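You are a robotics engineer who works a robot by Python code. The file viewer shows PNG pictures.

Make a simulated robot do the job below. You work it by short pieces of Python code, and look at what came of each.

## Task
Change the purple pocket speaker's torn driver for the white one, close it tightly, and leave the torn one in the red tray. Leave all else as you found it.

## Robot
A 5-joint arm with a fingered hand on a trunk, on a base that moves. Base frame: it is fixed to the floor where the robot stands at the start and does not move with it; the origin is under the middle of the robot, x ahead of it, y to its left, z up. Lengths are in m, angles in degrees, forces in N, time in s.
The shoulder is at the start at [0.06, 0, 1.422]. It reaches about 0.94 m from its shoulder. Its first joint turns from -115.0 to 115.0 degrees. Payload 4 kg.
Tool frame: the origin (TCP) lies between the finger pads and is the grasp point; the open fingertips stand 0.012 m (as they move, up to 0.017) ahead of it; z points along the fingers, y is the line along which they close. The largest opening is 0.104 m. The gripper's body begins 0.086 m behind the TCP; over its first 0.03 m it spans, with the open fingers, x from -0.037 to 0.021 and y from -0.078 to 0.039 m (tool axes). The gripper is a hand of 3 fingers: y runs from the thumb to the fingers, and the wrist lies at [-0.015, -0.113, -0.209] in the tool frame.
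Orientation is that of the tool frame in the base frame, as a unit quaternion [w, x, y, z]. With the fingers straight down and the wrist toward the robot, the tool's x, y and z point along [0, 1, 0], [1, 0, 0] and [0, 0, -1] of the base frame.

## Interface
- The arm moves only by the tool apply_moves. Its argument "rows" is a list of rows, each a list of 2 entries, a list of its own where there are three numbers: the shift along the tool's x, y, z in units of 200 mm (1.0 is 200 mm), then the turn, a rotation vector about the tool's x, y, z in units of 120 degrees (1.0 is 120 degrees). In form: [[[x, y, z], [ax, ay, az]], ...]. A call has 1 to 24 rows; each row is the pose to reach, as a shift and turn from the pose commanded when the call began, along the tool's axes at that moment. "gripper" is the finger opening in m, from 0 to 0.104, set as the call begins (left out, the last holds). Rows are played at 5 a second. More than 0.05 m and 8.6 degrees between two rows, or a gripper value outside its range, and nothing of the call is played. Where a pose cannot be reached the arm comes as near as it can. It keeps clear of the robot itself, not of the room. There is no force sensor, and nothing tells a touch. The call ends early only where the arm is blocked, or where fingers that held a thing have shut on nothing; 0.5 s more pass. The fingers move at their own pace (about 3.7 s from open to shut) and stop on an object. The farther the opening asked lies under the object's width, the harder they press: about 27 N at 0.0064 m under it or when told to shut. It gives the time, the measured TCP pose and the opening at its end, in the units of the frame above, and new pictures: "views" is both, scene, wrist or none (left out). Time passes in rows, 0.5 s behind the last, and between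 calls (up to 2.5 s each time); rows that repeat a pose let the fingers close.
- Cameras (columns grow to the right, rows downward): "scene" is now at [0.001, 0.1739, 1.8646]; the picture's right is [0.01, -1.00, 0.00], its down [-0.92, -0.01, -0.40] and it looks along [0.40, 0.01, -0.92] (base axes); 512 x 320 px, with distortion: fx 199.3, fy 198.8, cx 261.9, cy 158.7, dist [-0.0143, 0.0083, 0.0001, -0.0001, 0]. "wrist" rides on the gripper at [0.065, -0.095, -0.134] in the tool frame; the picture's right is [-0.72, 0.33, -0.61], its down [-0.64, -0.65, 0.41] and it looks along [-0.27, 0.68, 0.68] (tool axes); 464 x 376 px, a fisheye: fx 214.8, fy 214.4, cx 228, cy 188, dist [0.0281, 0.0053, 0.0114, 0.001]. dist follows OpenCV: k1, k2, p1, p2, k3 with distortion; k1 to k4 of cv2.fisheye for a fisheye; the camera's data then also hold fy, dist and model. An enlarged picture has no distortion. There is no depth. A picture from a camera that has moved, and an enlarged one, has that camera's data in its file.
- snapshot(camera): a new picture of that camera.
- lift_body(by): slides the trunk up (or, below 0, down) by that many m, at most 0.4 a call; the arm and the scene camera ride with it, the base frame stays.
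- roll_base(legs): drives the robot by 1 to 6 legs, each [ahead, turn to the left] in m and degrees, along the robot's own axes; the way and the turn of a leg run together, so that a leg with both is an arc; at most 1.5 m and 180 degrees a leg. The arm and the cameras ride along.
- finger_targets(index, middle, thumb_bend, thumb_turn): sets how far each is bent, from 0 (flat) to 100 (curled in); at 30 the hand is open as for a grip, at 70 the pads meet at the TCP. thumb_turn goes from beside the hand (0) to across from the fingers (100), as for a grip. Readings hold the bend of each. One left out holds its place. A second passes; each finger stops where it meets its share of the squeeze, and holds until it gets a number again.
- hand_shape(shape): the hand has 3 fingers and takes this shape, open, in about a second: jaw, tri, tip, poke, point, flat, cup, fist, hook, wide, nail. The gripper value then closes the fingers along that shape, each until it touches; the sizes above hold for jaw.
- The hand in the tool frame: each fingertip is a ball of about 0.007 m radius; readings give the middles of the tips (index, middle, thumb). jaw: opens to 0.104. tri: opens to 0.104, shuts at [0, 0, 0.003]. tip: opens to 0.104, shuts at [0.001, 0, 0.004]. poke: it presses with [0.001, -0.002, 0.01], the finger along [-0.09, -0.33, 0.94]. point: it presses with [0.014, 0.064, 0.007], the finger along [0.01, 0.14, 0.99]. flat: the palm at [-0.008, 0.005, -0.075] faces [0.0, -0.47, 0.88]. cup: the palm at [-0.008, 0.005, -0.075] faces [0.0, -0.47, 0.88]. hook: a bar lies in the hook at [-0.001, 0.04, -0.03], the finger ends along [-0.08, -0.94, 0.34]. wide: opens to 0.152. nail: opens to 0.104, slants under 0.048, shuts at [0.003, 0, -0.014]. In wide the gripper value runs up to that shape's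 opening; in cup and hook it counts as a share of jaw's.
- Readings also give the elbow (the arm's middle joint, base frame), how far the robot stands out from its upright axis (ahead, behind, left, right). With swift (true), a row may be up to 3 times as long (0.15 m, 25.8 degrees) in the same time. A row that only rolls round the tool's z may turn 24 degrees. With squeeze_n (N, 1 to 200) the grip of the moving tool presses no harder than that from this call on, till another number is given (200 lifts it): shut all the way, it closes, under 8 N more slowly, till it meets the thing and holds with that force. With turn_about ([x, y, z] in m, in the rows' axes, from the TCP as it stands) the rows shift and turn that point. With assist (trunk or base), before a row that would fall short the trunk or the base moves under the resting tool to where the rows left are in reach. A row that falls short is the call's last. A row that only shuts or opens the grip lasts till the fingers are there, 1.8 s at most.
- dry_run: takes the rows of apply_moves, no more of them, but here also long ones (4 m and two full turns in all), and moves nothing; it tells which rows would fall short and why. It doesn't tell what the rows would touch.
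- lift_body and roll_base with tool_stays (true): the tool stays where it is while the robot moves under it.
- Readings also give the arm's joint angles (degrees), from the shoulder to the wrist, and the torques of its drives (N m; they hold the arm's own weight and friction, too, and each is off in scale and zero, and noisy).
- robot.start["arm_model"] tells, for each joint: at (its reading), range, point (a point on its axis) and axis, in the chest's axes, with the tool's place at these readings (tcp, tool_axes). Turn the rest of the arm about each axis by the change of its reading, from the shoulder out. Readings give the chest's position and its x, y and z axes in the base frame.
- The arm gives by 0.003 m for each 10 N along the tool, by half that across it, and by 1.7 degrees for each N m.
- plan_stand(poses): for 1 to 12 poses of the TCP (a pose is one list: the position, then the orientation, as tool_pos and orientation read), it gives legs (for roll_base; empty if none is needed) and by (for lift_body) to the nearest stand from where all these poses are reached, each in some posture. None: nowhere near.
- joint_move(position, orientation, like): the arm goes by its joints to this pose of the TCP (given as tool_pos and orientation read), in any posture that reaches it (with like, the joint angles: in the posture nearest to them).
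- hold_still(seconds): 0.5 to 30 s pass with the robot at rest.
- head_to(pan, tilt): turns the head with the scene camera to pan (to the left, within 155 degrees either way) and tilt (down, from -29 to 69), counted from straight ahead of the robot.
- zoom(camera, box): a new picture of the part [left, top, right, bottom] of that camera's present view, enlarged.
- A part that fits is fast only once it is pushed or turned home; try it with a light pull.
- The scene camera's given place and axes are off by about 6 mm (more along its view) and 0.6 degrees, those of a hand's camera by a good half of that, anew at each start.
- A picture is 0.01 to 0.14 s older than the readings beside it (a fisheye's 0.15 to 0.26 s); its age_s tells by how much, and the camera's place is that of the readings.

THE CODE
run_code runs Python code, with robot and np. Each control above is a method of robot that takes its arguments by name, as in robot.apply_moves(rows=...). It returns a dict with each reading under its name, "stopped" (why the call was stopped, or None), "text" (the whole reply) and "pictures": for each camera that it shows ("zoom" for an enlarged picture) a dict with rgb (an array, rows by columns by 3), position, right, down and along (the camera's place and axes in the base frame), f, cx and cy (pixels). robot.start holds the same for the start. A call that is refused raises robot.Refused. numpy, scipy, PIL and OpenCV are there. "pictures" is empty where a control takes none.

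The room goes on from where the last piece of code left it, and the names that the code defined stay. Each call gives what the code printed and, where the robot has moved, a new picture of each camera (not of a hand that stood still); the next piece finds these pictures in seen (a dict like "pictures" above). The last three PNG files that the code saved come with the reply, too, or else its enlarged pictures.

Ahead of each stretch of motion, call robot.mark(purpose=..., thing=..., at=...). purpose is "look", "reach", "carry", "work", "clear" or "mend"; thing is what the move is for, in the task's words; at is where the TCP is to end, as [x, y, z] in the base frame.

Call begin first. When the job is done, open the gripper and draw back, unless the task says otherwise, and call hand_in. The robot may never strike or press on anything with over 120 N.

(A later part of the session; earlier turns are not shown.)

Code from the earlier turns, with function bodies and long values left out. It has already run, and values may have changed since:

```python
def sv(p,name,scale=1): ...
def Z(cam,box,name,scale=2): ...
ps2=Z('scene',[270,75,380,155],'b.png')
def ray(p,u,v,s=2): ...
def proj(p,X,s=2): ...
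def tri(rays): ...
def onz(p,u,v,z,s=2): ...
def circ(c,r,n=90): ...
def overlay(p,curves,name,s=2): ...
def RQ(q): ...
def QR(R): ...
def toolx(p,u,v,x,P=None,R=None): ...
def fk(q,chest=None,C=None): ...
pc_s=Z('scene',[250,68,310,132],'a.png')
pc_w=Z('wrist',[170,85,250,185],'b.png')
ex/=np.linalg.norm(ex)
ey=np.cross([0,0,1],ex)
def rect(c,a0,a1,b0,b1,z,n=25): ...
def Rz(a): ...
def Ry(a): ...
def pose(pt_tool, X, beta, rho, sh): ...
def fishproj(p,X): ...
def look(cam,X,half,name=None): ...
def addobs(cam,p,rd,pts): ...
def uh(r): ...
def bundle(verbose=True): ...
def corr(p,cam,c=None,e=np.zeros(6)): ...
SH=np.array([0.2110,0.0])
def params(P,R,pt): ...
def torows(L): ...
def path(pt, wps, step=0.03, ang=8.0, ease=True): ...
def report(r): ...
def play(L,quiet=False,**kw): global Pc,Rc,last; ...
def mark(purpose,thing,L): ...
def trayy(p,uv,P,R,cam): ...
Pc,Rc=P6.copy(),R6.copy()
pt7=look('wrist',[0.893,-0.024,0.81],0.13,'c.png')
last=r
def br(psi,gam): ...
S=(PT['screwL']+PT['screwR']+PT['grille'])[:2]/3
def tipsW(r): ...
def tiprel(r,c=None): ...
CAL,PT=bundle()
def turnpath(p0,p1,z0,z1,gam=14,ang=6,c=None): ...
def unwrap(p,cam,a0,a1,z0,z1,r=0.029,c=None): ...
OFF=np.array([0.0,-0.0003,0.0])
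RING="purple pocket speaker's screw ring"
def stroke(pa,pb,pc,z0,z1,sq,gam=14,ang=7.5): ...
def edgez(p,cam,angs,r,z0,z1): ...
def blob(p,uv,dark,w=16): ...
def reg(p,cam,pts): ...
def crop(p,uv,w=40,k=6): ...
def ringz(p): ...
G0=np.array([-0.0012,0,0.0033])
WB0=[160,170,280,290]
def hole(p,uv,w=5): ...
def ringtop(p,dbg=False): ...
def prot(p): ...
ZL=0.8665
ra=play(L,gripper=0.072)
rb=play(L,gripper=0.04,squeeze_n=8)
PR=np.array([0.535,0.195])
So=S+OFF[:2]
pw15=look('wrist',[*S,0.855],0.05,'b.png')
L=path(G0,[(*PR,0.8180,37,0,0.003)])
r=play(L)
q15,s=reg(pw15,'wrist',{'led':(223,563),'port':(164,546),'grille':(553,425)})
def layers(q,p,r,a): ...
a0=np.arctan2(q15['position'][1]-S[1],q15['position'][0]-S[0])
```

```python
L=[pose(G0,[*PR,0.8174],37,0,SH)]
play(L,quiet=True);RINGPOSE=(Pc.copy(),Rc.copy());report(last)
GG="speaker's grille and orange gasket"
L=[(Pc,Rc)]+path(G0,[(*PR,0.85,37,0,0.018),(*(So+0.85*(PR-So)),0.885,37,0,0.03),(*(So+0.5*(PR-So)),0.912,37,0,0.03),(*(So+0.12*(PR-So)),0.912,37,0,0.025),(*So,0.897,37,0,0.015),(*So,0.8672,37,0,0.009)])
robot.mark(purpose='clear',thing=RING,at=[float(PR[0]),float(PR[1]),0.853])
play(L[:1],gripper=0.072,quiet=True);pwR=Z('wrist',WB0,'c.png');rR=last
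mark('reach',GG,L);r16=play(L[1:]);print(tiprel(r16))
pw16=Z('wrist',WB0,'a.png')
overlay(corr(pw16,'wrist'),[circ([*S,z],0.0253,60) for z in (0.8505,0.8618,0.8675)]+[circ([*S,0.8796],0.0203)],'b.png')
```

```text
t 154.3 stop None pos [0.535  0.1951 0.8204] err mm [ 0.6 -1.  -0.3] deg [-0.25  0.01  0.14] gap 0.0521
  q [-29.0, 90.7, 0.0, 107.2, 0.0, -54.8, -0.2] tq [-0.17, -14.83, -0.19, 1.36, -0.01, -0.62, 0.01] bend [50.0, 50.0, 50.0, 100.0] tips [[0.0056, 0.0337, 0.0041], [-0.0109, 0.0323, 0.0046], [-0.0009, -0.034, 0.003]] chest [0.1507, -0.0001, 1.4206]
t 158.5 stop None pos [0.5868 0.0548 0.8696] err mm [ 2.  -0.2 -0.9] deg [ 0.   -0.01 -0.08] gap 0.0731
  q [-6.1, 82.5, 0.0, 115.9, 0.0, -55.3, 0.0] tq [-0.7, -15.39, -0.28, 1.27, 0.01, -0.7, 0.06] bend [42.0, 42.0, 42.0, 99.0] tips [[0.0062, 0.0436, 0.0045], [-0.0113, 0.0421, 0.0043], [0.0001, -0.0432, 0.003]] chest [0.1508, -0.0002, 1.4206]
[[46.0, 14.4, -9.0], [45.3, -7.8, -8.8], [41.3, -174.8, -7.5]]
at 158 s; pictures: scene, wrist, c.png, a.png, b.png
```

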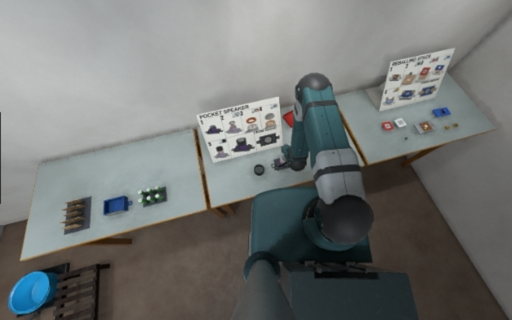

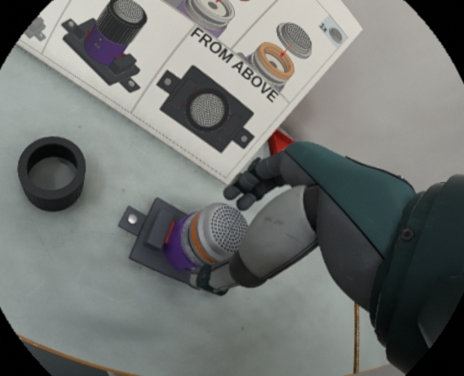

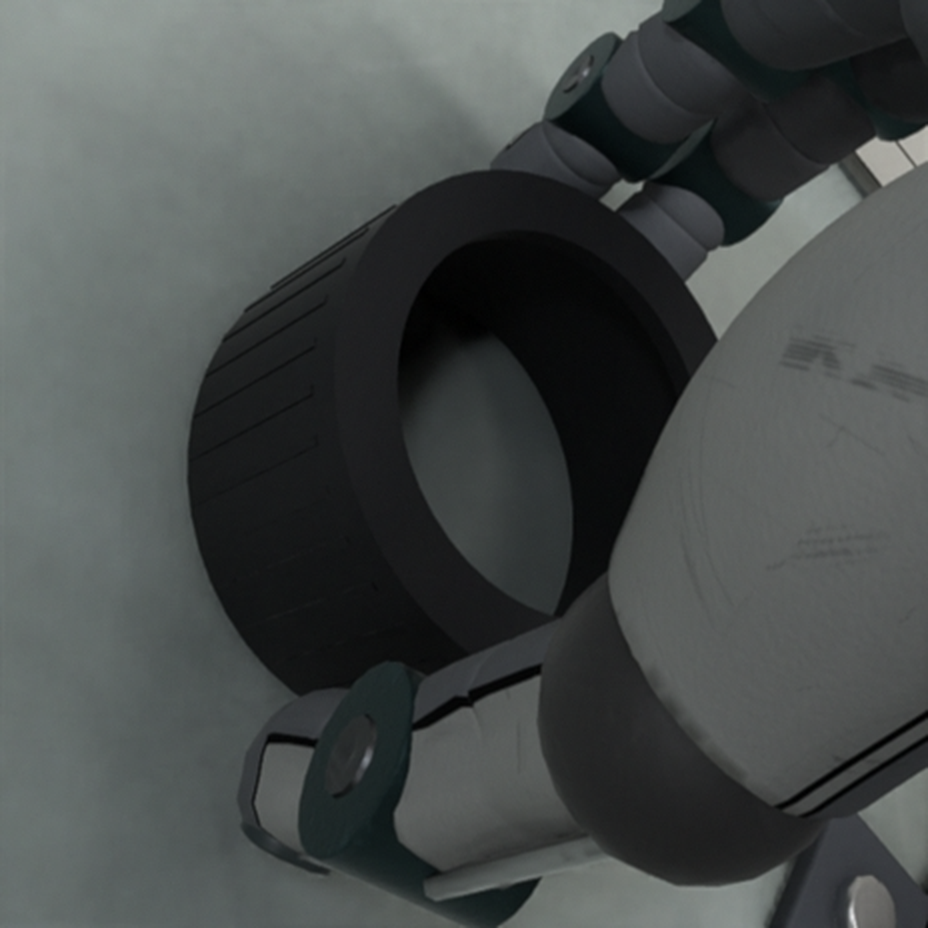

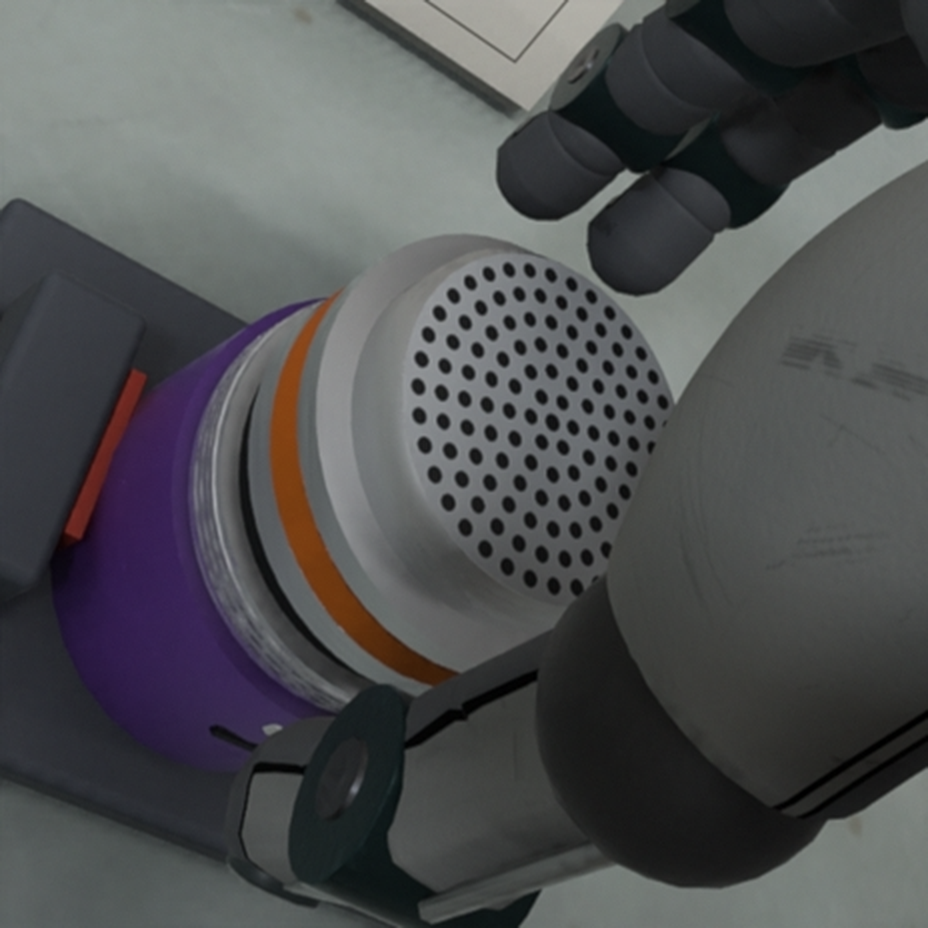

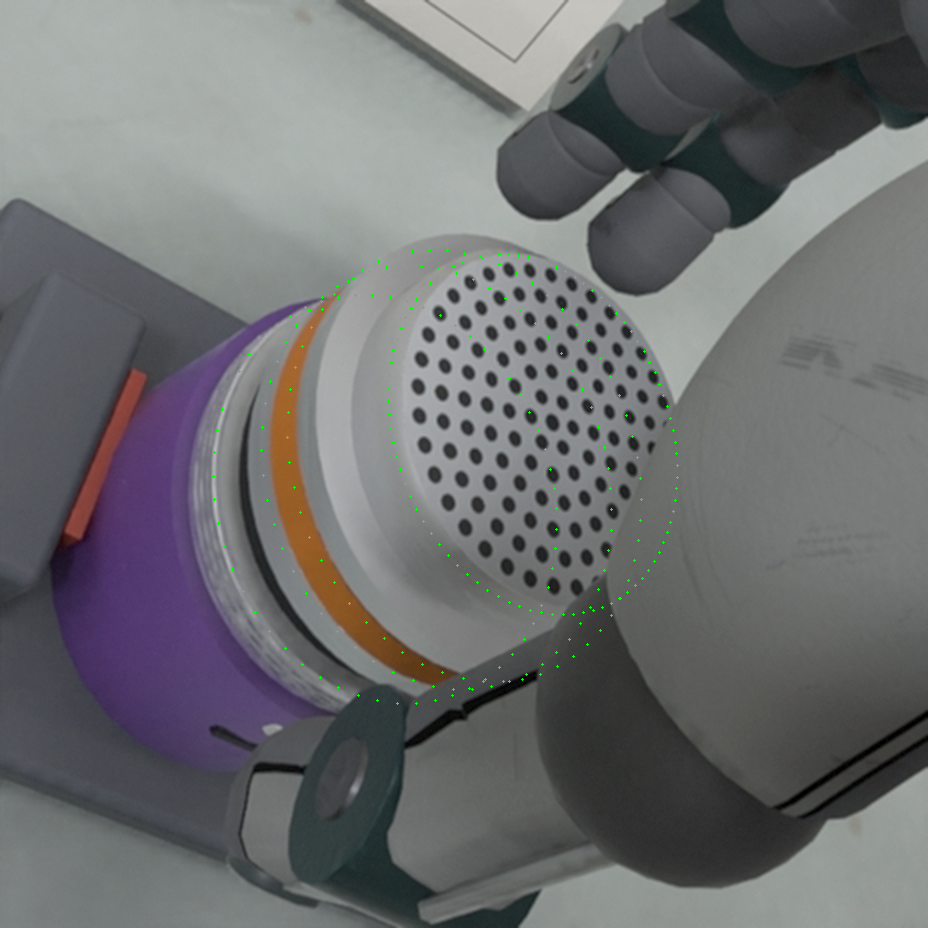

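```python
ZGG=0.8672
L=path(G0,[(*So,ZGG+0.016,37,0,0.004)])
mark('carry',GG,L)
r=play([(Pc,Rc)]*2,gripper=0.036,squeeze_n=5);pw17=Z('wrist',WB0,'a.png')
if 0.04<r['finger_gap']<0.052:
    r=play(L);pw18=Z('wrist',WB0,'b.png');r18=r
```

```text
t 159.9 stop None pos [0.5868 0.0553 0.8699] err mm [ 2.   0.3 -0.6] deg [ 0.   -0.01  0.08] gap 0.043
  q [-6.2, 82.4, 0.0, 115.9, 0.0, -55.3, 0.1] tq [-0.03, -15.24, 0.02, 1.32, 0.02, -0.62, 0.02] bend [54.0, 54.0, 52.0, 100.0] tips [[0.0066, 0.0282, 0.004], [-0.0113, 0.0282, 0.0045], [-0.0001, -0.0315, 0.0033]] chest [0.1508, -0.0001, 1.4206]
t 161.3 stop None pos [0.5849 0.0545 0.8855] err mm [ 0.1 -0.5 -1. ] deg [ 0.   -0.01 -0.08] gap 0.0431
  q [-6.2, 79.8, 0.0, 118.5, 0.0, -55.3, 0.0] tq [-0.03, -14.97, -0.26, 1.03, 0.0, -0.59, 0.02] bend [54.0, 54.0, 52.0, 100.0] tips [[0.0066, 0.0282, 0.004], [-0.0113, 0.0282, 0.0045], [-0.0001, -0.0315, 0.0033]] chest [0.1507, -0.0001, 1.4206]
at 161 s; pictures: scene, wrist, a.png, b.png
```

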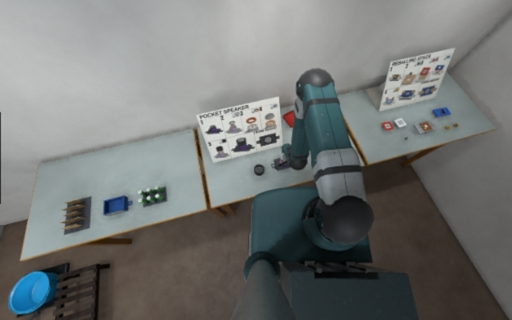

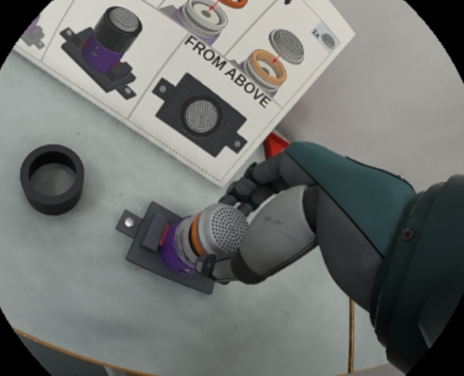

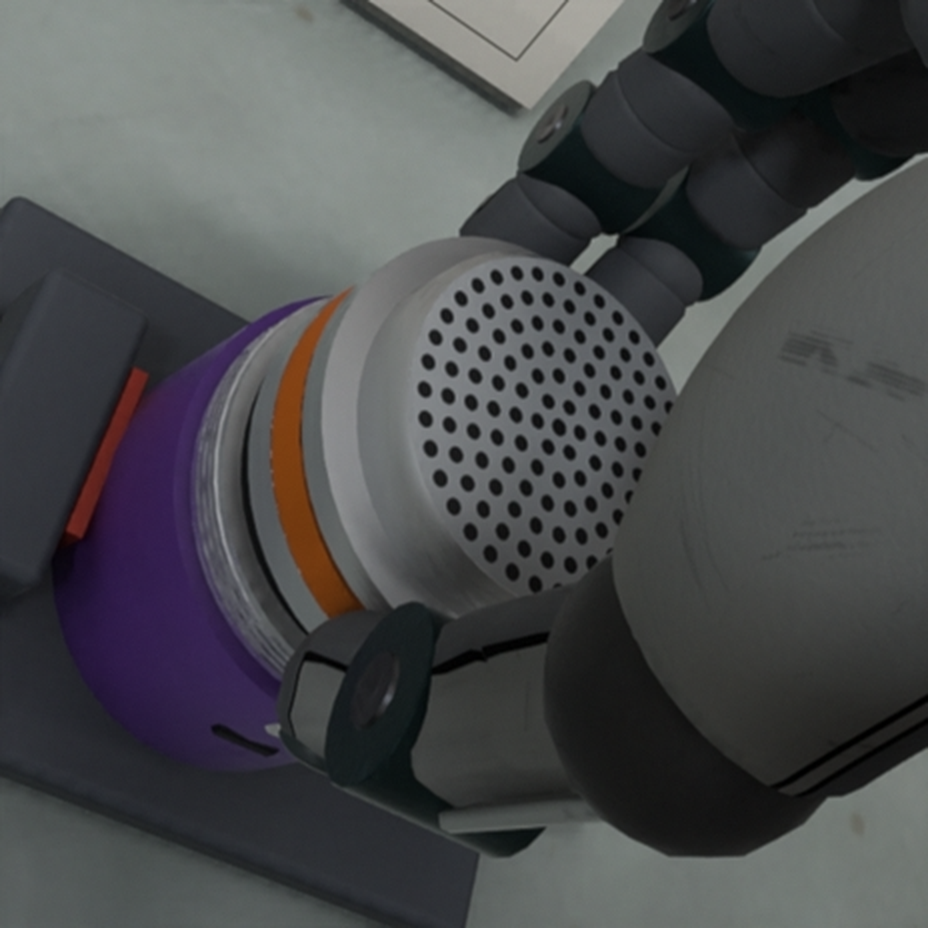

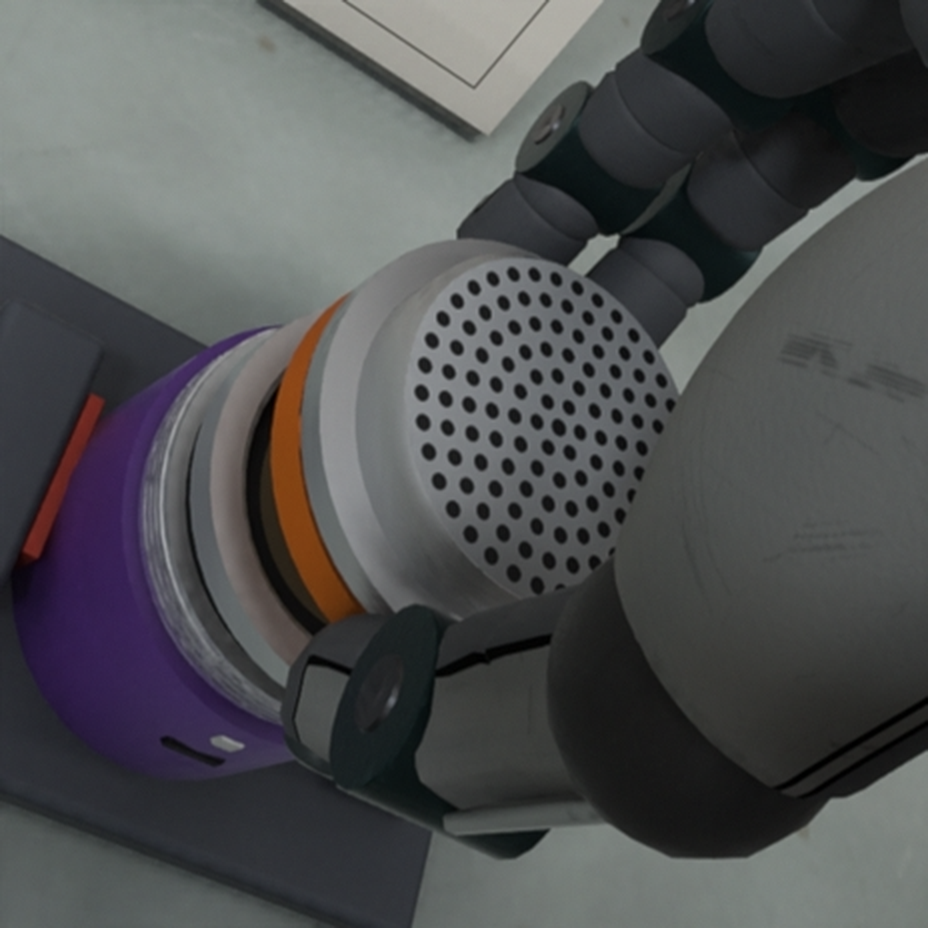

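```python
PG=np.array([0.578,-0.085])
def lerp(a,b,t): return np.array(a)+t*(np.array(b)-np.array(a))
L=path(G0,[(*lerp(So,PG,0.05),0.893,37,0,0.012),(*lerp(So,PG,0.35),0.895,37,0,0.025),(*lerp(So,PG,0.75),0.875,37,0,0.025),(*lerp(So,PG,0.97),0.845,37,0,0.022),(*PG,0.822,37,0,0.014),(*PG,0.8105,37,0,0.005)])
mark('carry',GG,L);r19=play(L)
pw19=Z('wrist',WB0,'a.png');ps19=look('scene',[*S,0.86],0.05,'b.png');pw19s=look('wrist',[*S,0.85],0.05,'c.png')
```

```text
t 164.1 stop None pos [ 0.5789 -0.0849  0.8127] err mm [ 0.6 -1.1 -1.1] deg [0.02 0.16 0.2 ] gap 0.0433
  q [15.0, 91.9, 0.0, 106.0, 0.0, -54.7, 0.0] tq [-0.16, -15.44, -0.31, 1.24, 0.03, -0.68, 0.05] bend [54.0, 54.0, 52.0, 100.0] tips [[0.0066, 0.0282, 0.004], [-0.0113, 0.0282, 0.0045], [-0.0001, -0.0315, 0.0033]] chest [0.1507, -0.0002, 1.4206]
at 164 s; pictures: scene, wrist, a.png, b.png, c.png
```

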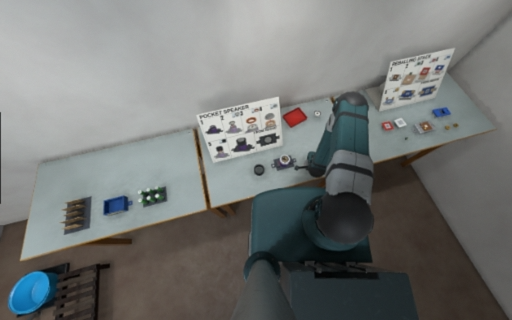

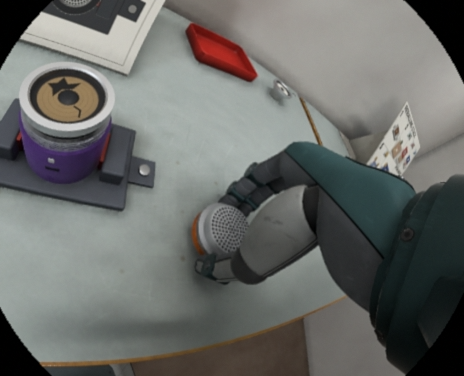

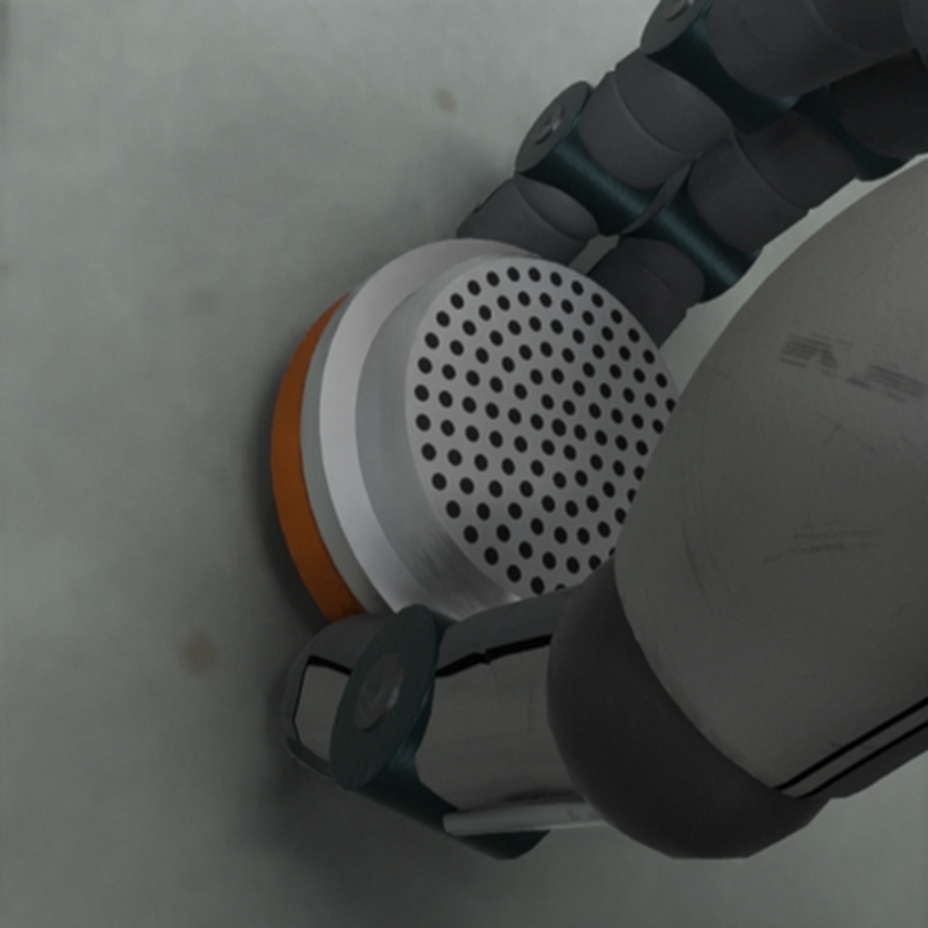

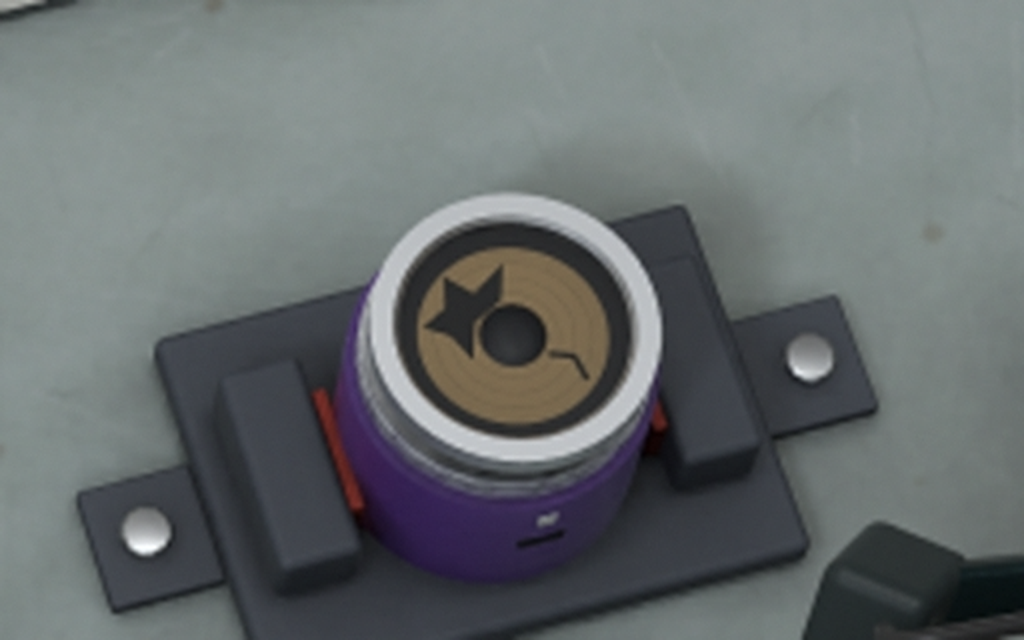

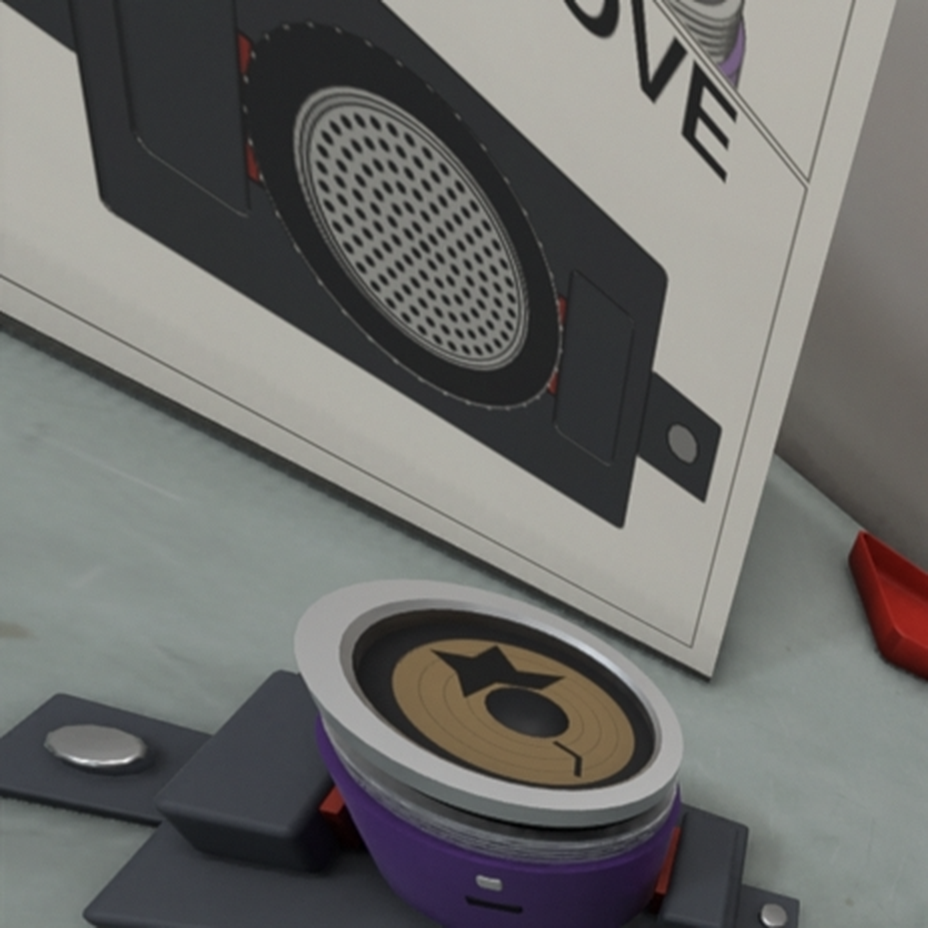

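```python
L=path(G0,[(*PG,0.8083,37,0,0.002)],ease=False)
mark('carry',GG,L);r=play(L);GGPOSE=(Pc.copy(),Rc.copy());pw20=Z('wrist',WB0,'a.png')
robot.mark(purpose='clear',thing=GG,at=[float(PG[0]),float(PG[1]),0.84])
r=play([(Pc,Rc)],gripper=0.066);pw21=Z('wrist',WB0,'b.png');r21=r
TD="torn driver"
L=path(G0,[(*PG,0.835,37,0,0.014),(*lerp(PG,So,0.15),0.865,37,0,0.03),(*lerp(PG,So,0.5),0.892,37,0,0.03),(*lerp(PG,So,0.88),0.894,37,0,0.025),(*So,0.882,37,0,0.015),(*So,0.8598,37,0,0.008)])
mark('reach',TD,L);r22=play(L);print(tiprel(r22));pw22=Z('wrist',WB0,'c.png')
```

```text
t 164.6 stop None pos [ 0.5796 -0.085   0.8123] err mm [ 1.3 -1.2  0.7] deg [-0.05  0.25  0.2 ] gap 0.0435
  q [15.1, 92.0, 0.0, 105.8, 0.0, -54.7, -0.1] tq [0.08, -14.8, -0.24, 0.99, 0.0, -0.7, -0.03] bend [54.0, 54.0, 53.0, 100.0] tips [[0.0066, 0.0282, 0.004], [-0.0113, 0.0282, 0.0045], [-0.0001, -0.0315, 0.0033]] chest [0.1508, -0.0002, 1.4206]
t 165.9 stop None pos [ 0.5805 -0.0836  0.8115] err mm [ 2.2  0.2 -0.1] deg [-0.07  0.09  0.2 ] gap 0.0678
  q [15.1, 92.1, 0.0, 105.7, 0.0, -54.7, -0.1] tq [0.24, -15.45, -0.15, 1.16, -0.02, -0.69, 0.02] bend [45.0, 43.0, 44.0, 99.0] tips [[0.0072, 0.04, 0.0037], [-0.0098, 0.0432, 0.0044], [-0.0005, -0.041, 0.0032]] chest [0.1506, -0.0001, 1.4206]
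t 169.0 stop None pos [0.5849 0.0545 0.8642] err mm [ 0.1 -0.5  1.1] deg [ 0.   -0.01  0.08] gap 0.0669
  q [-6.3, 83.7, 0.0, 114.8, 0.0, -55.5, 0.0] tq [-0.29, -14.73, -0.44, 1.12, 0.01, -0.63, 0.05] bend [45.0, 44.0, 44.0, 99.0] tips [[0.006, 0.0395, 0.0043], [-0.0107, 0.04, 0.0045], [-0.0005, -0.041, 0.0032]] chest [0.1507, -0.0001, 1.4206]
[[40.0, 15.3, -14.2], [41.3, -8.3, -14.4], [41.0, -173.7, -13.1]]
at 169 s; pictures: scene, wrist, a.png, b.png, c.png
```

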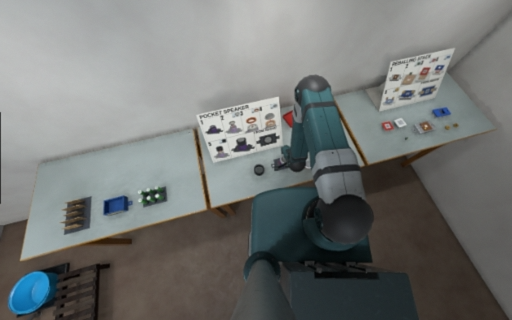

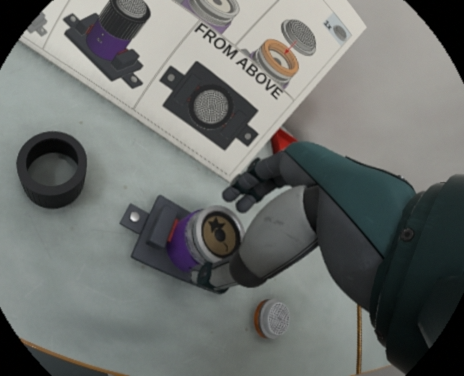

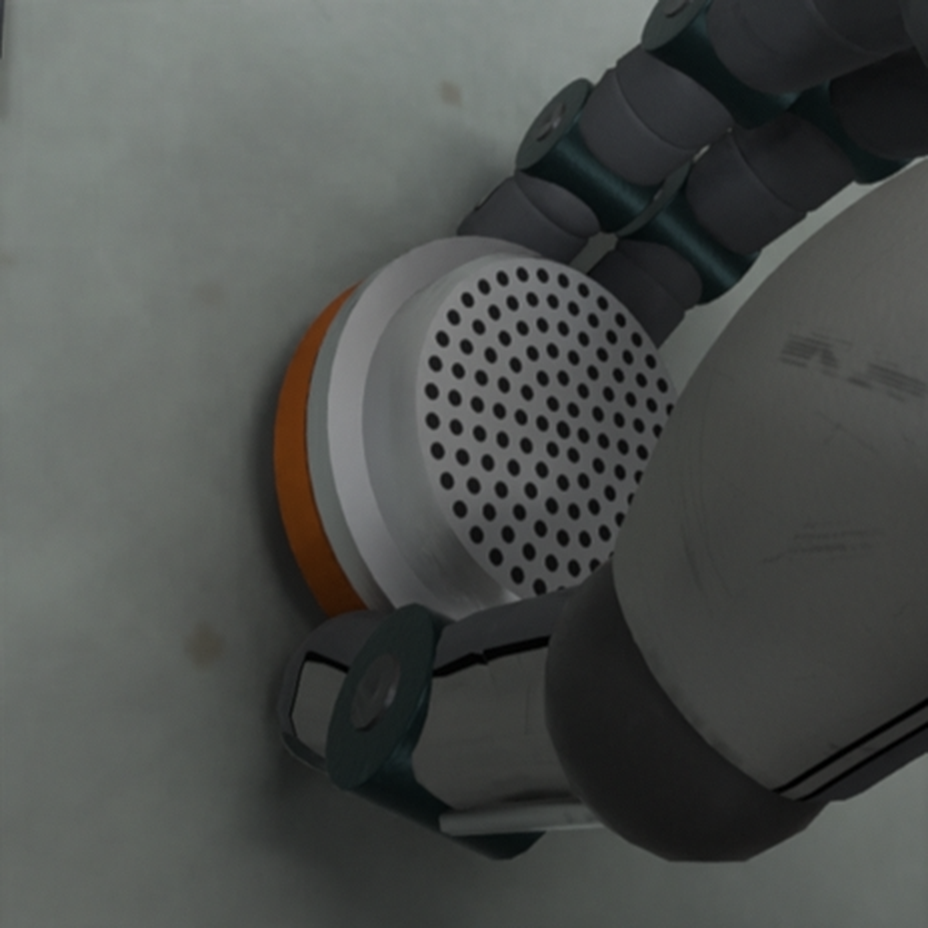

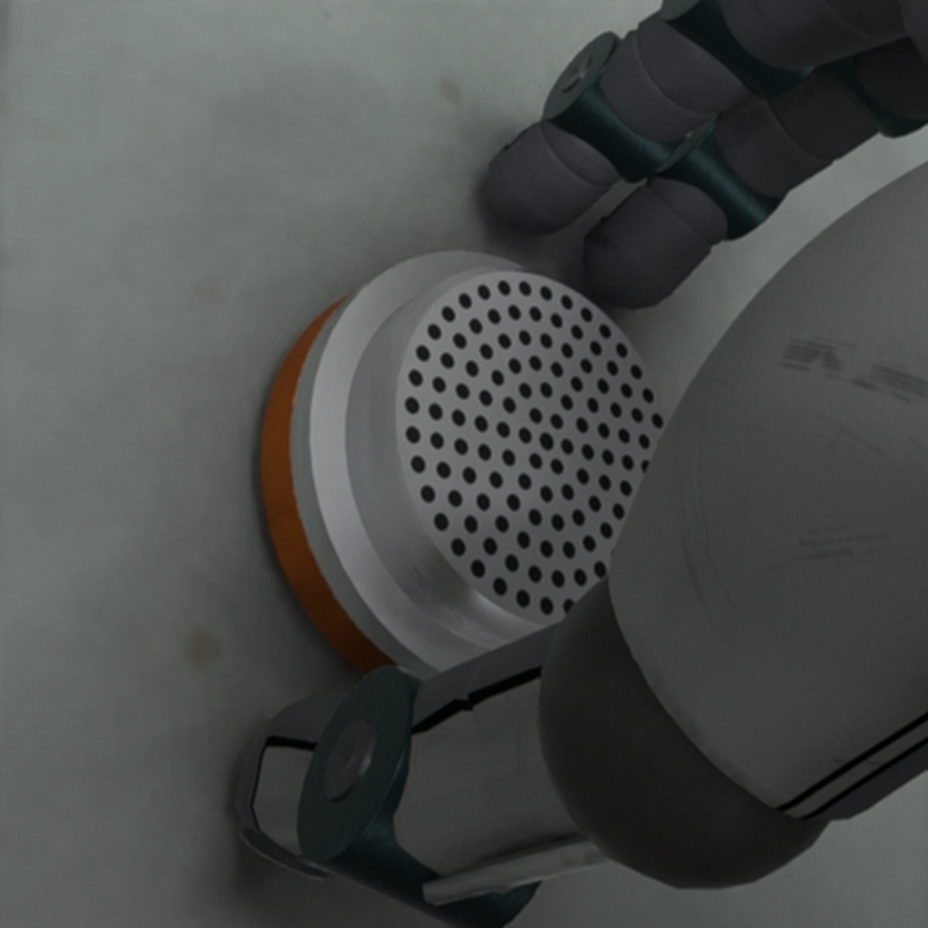

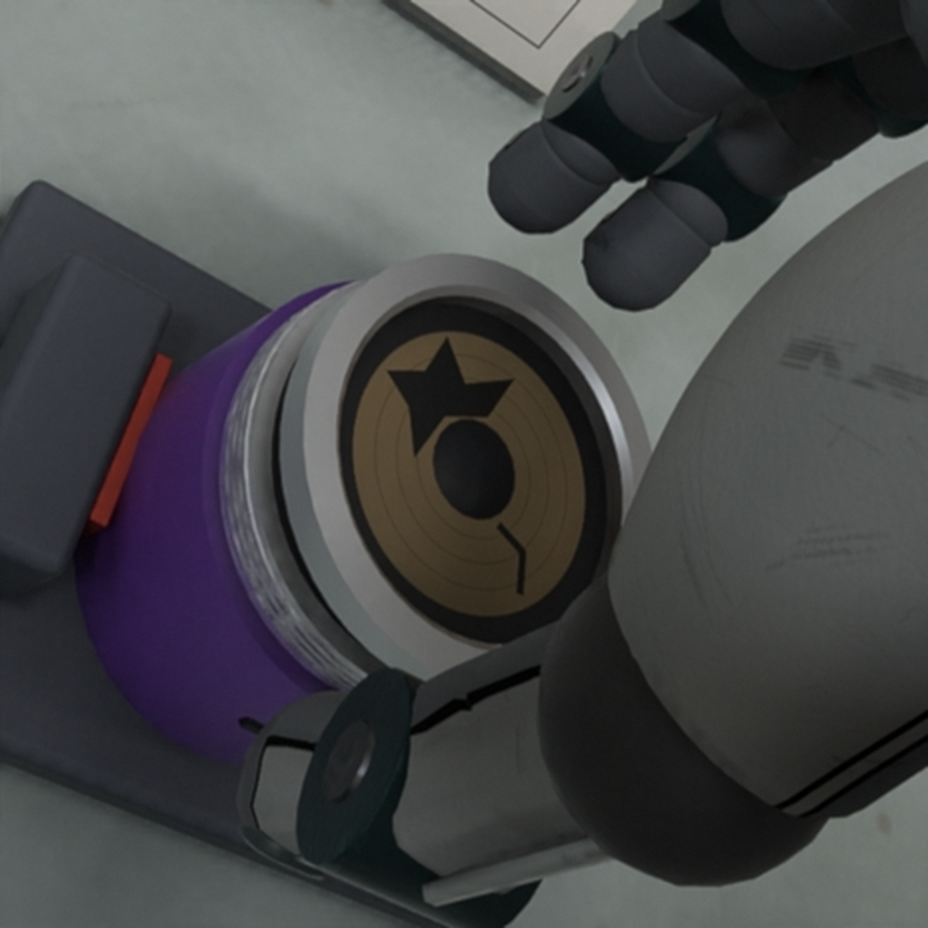

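```python
ZD=0.8598
L=path(G0,[(*So,ZD+0.034,37,0,0.006)])
mark('carry',TD,L)
r=play([(Pc,Rc)]*2,gripper=0.036,squeeze_n=6);pw23=Z('wrist',WB0,'a.png')
if 0.04<r['finger_gap']<0.052:
    r24=play(L);pw24=Z('wrist',WB0,'b.png')
for a,b in [((290,118),(521,316)),((357,191),(566,625)),((233,257),(268,660))]:
    print(tri([ray(corr(ps2,'scene'),*a),ray(corr(pt7,'wrist'),*b)]))
print('cardTop',tri([ray(corr(pc_s,'scene'),494,70),ray(corr(pc_w,'wrist'),682,123)]),onz(corr(ps2,'scene'),170,397,0.80))
```

```text
t 170.2 stop None pos [0.585  0.0545 0.8638] err mm [ 0.2 -0.5  0.7] deg [ 0.   -0.01  0.08] gap 0.0445
  q [-6.3, 83.7, 0.0, 114.7, 0.0, -55.5, 0.0] tq [0.03, -15.41, -0.34, 1.29, 0.04, -0.7, 0.04] bend [54.0, 53.0, 52.0, 100.0] tips [[0.0059, 0.028, 0.0042], [-0.011, 0.0285, 0.0035], [-0.0001, -0.0315, 0.0029]] chest [0.1508, -0.0001, 1.4206]
t 172.1 stop None pos [0.5864 0.0552 0.897 ] err mm [ 1.6  0.2 -0.1] deg [-0.08 -0.09 -0.08] gap 0.0443
  q [-6.1, 77.9, 0.0, 120.2, 0.0, -55.1, -0.1] tq [-0.23, -15.28, -0.32, 1.41, 0.02, -0.64, 0.02] bend [54.0, 54.0, 52.0, 100.0] tips [[0.0059, 0.028, 0.0042], [-0.011, 0.0285, 0.0035], [-0.0001, -0.0315, 0.0029]] chest [0.1508, 0.0, 1.4206]
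(array([ 0.9686, -0.0482,  0.8185]), [np.float64(0.0015153383912318275), np.float64(0.0015153383912317338)])
(array([ 0.8916, -0.1008,  0.8175]), [np.float64(0.0002489979532994373), np.float64(0.000248997953299626)])
(array([0.8138, 0.0067, 0.8294]), [np.float64(0.0009047337153588978), np.float64(0.0009047337153589282)])
cardTop (array([0.8393, 0.0997, 1.064 ]), [np.float64(0.0007578899741737602), np.float64(0.0007578899741737533)]) [0.6984 0.0571 0.8   ]
at 172 s; pictures: scene, wrist, a.png, b.png
```

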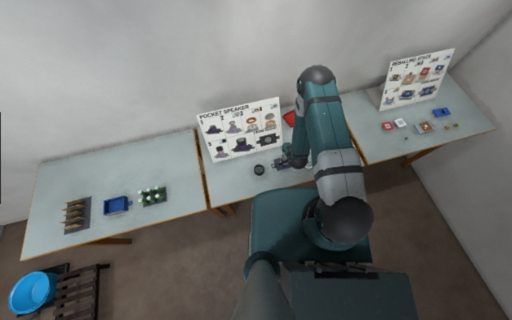

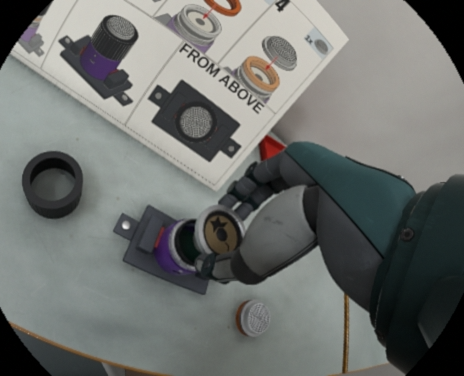

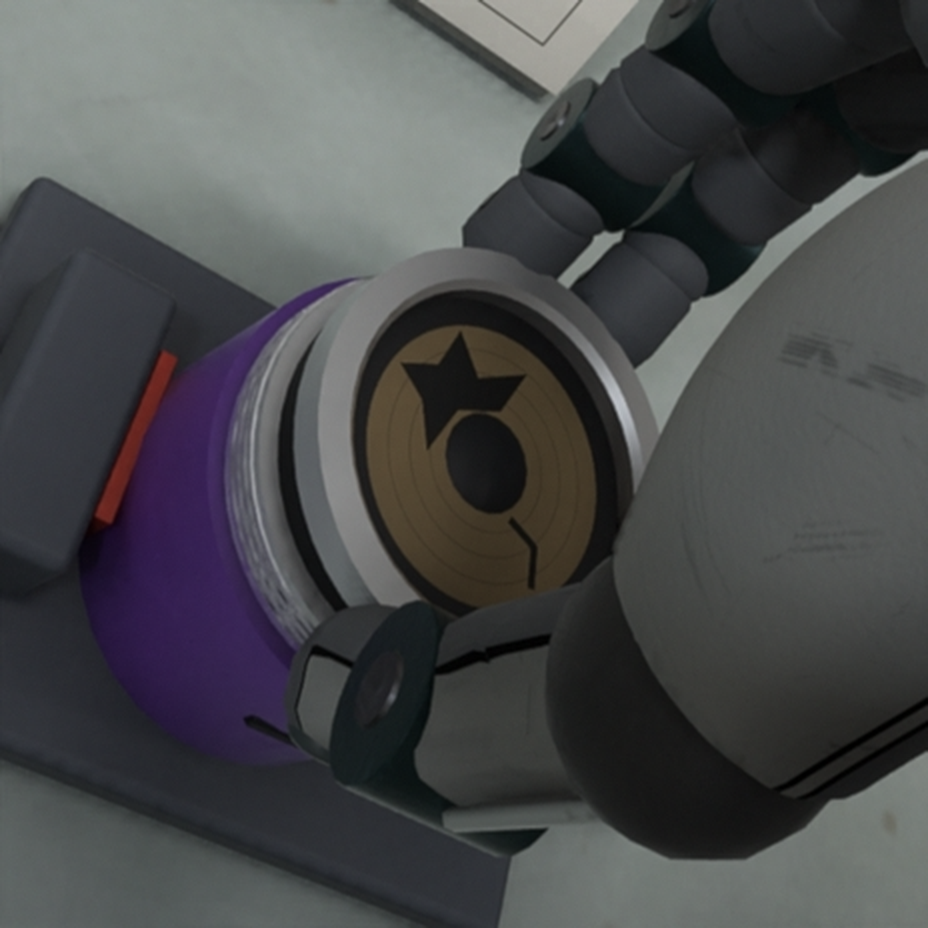

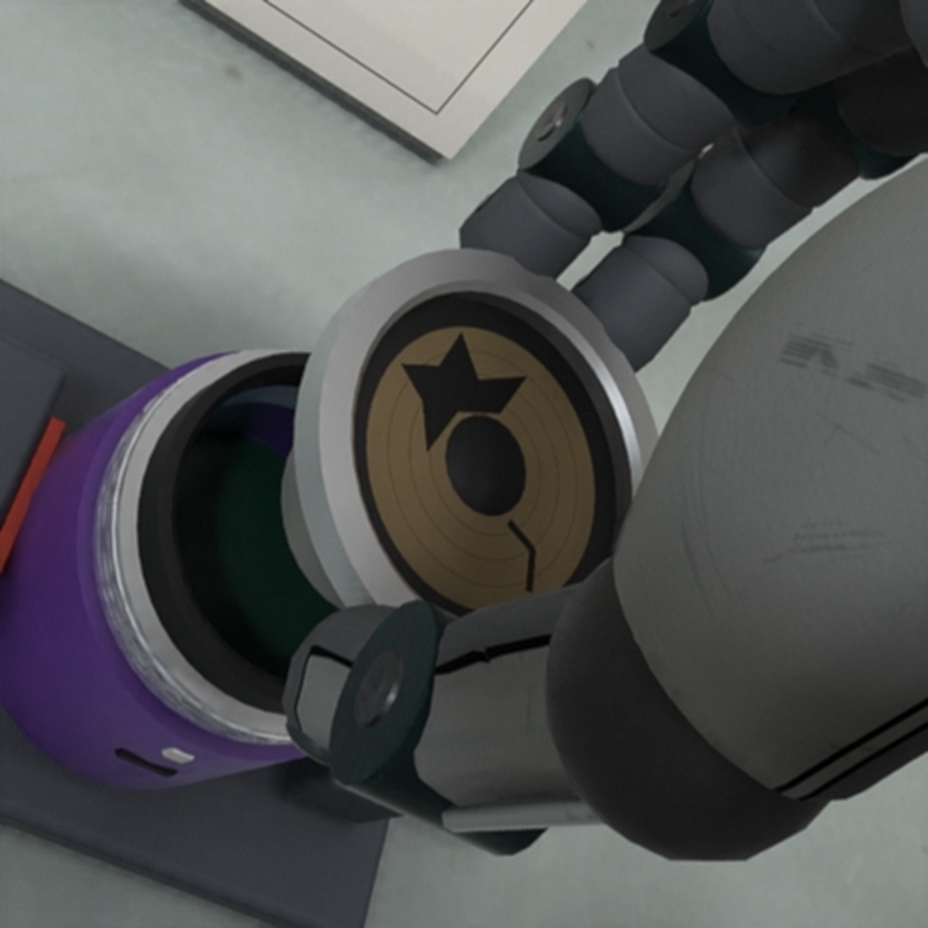

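```python
PTR=np.array([0.897,-0.033])
L=path(G0,[(0.60,0.04,0.925,37,0,0.025),(0.69,-0.02,0.995,37,0,0.04),(0.80,-0.038,1.025,37,0,0.04),(*PTR,1.028,37,0,0.035)])
CAM=np.array([0.065,-0.095,-0.134])
print(np.array([[(P+R@CAM)@ex,(P+R@CAM)@ey,(P+R@CAM)[2]] for P,R in L]))
d=robot.dry_run(rows=torows(L));print(d['text'])
if 'every row' in d['text']:
    mark('carry',TD,L);r25=play(L)
    pw25=look('wrist',[0.9,-0.07,0.82],0.16,'a.png')
    ps25=look('scene',[*S,0.85],0.05,'b.png')
```

```text
[[0.0341 0.4992 1.041 ]
 [0.0432 0.508  1.0607]
 [0.0629 0.5312 1.0811]
 [0.0841 0.5553 1.1016]
 [0.1058 0.5791 1.1221]
 [0.1244 0.6076 1.1372]
 [0.1396 0.6411 1.147 ]
 [0.155  0.6745 1.1568]
 [0.1671 0.707  1.1628]
 [0.1752 0.7384 1.1638]
 [0.1831 0.77   1.1648]
 [0.1871 0.7857 1.1653]]
every row is in reach
fingertips at the last pose, as now bent (base frame): [[0.927, -0.028, 1.027], [0.926, -0.045, 1.027], [0.867, -0.03, 1.028]]
t 174.8 stop None pos [ 0.8978 -0.0306  1.0322] err mm [0.7 1.2 0.9] deg [ 0.17  0.15 -0.06] gap 0.0432
  q [3.7, 69.7, 0.0, 73.2, 0.0, 0.3, 0.3] tq [-0.23, -21.76, -0.27, -7.13, 0.0, -0.72, 0.04] bend [54.0, 54.0, 53.0, 100.0] tips [[0.0059, 0.028, 0.0042], [-0.011, 0.0285, 0.0035], [-0.0006, -0.0312, 0.0027]] chest [0.1509, -0.0001, 1.4206]
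at 175 s; pictures: scene, wrist, a.png, b.png
```

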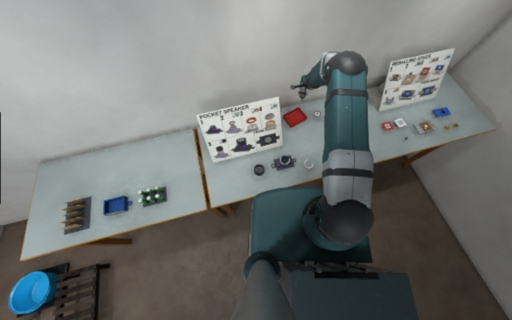

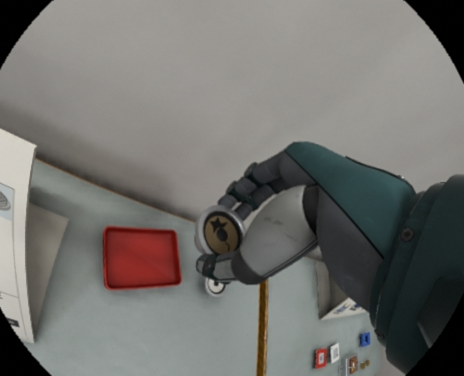

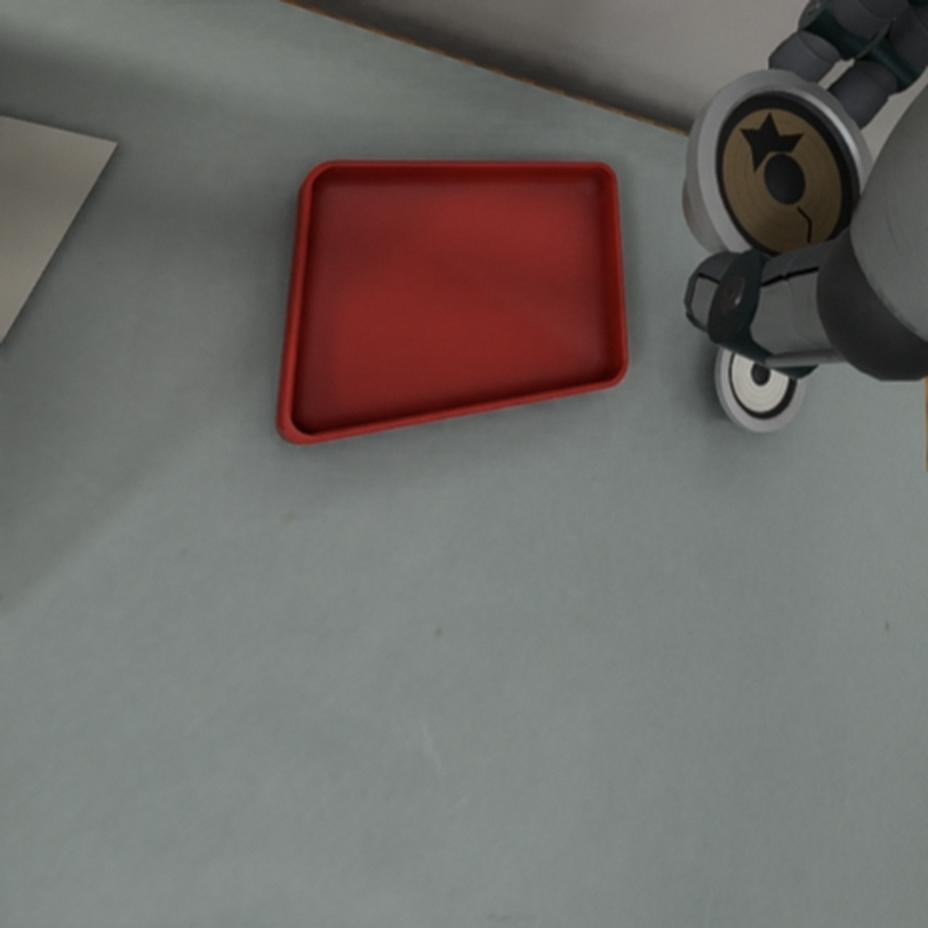

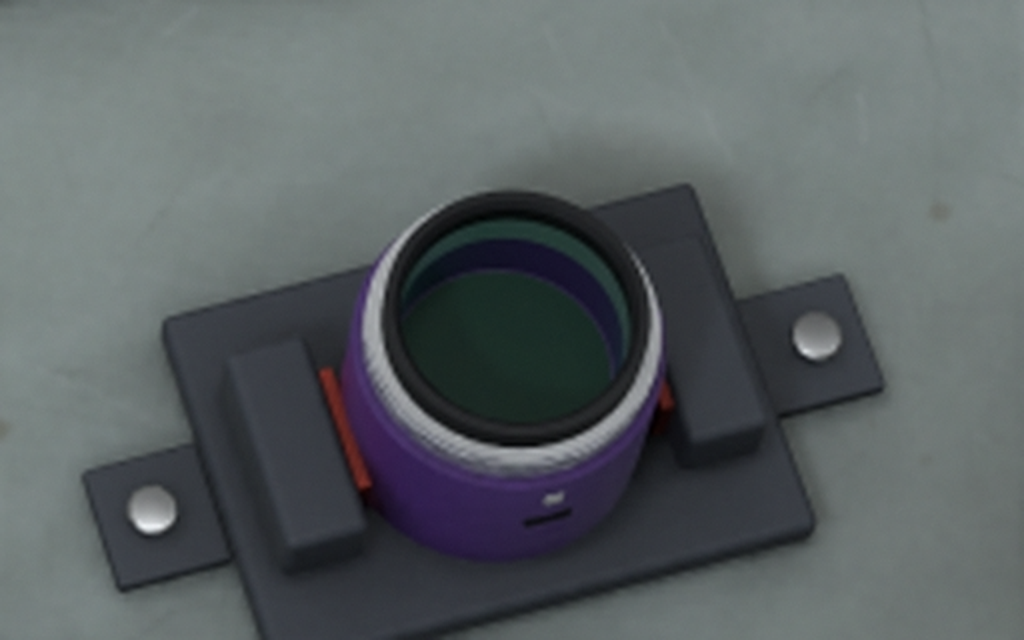

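```python
q=corr(pw25,'wrist');C4=np.array([onz(q,*uv,0.818) for uv in [(305,160),(617,162),(629,385),(275,447)]]);print(C4,C4.mean(0))
robot.mark(purpose='carry',thing=TD,at=[float(v) for v in Pc-[0,0,0.17]])
r26=robot.lift_body(by=-0.17);last=r26;Pc=Pc-[0,0,0.17];report(r26)
pd26=look('wrist',[0.9213,-0.166,0.815],0.04,'a.png');pds26=look('scene',[0.9213,-0.166,0.815],0.04,'b.png');pw26=Z('wrist',[110,150,280,320],'c.png')
```

```text
[[ 0.9098  0.0589  0.818 ]
 [ 0.9801 -0.0526  0.818 ]
 [ 0.8943 -0.1058  0.818 ]
 [ 0.8253  0.0061  0.818 ]] [ 0.9024 -0.0234  0.818 ]
t 177.5 stop None pos [ 0.8976 -0.0306  0.8629] err mm [0.5 1.2 1.6] deg [ 0.16 -0.01 -0.22] gap 0.0435
  q [3.7, 69.8, 0.0, 73.3, 0.0, -0.1, 0.3] tq [-0.23, -20.86, -0.16, -7.47, 0.04, -0.74, 0.02] bend [54.0, 54.0, 52.0, 100.0] tips [[0.0059, 0.028, 0.0042], [-0.011, 0.0285, 0.0035], [-0.0006, -0.0312, 0.0027]] chest [0.1513, 0.0007, 1.2507]
at 178 s; pictures: scene, wrist, a.png, b.png, c.png
```

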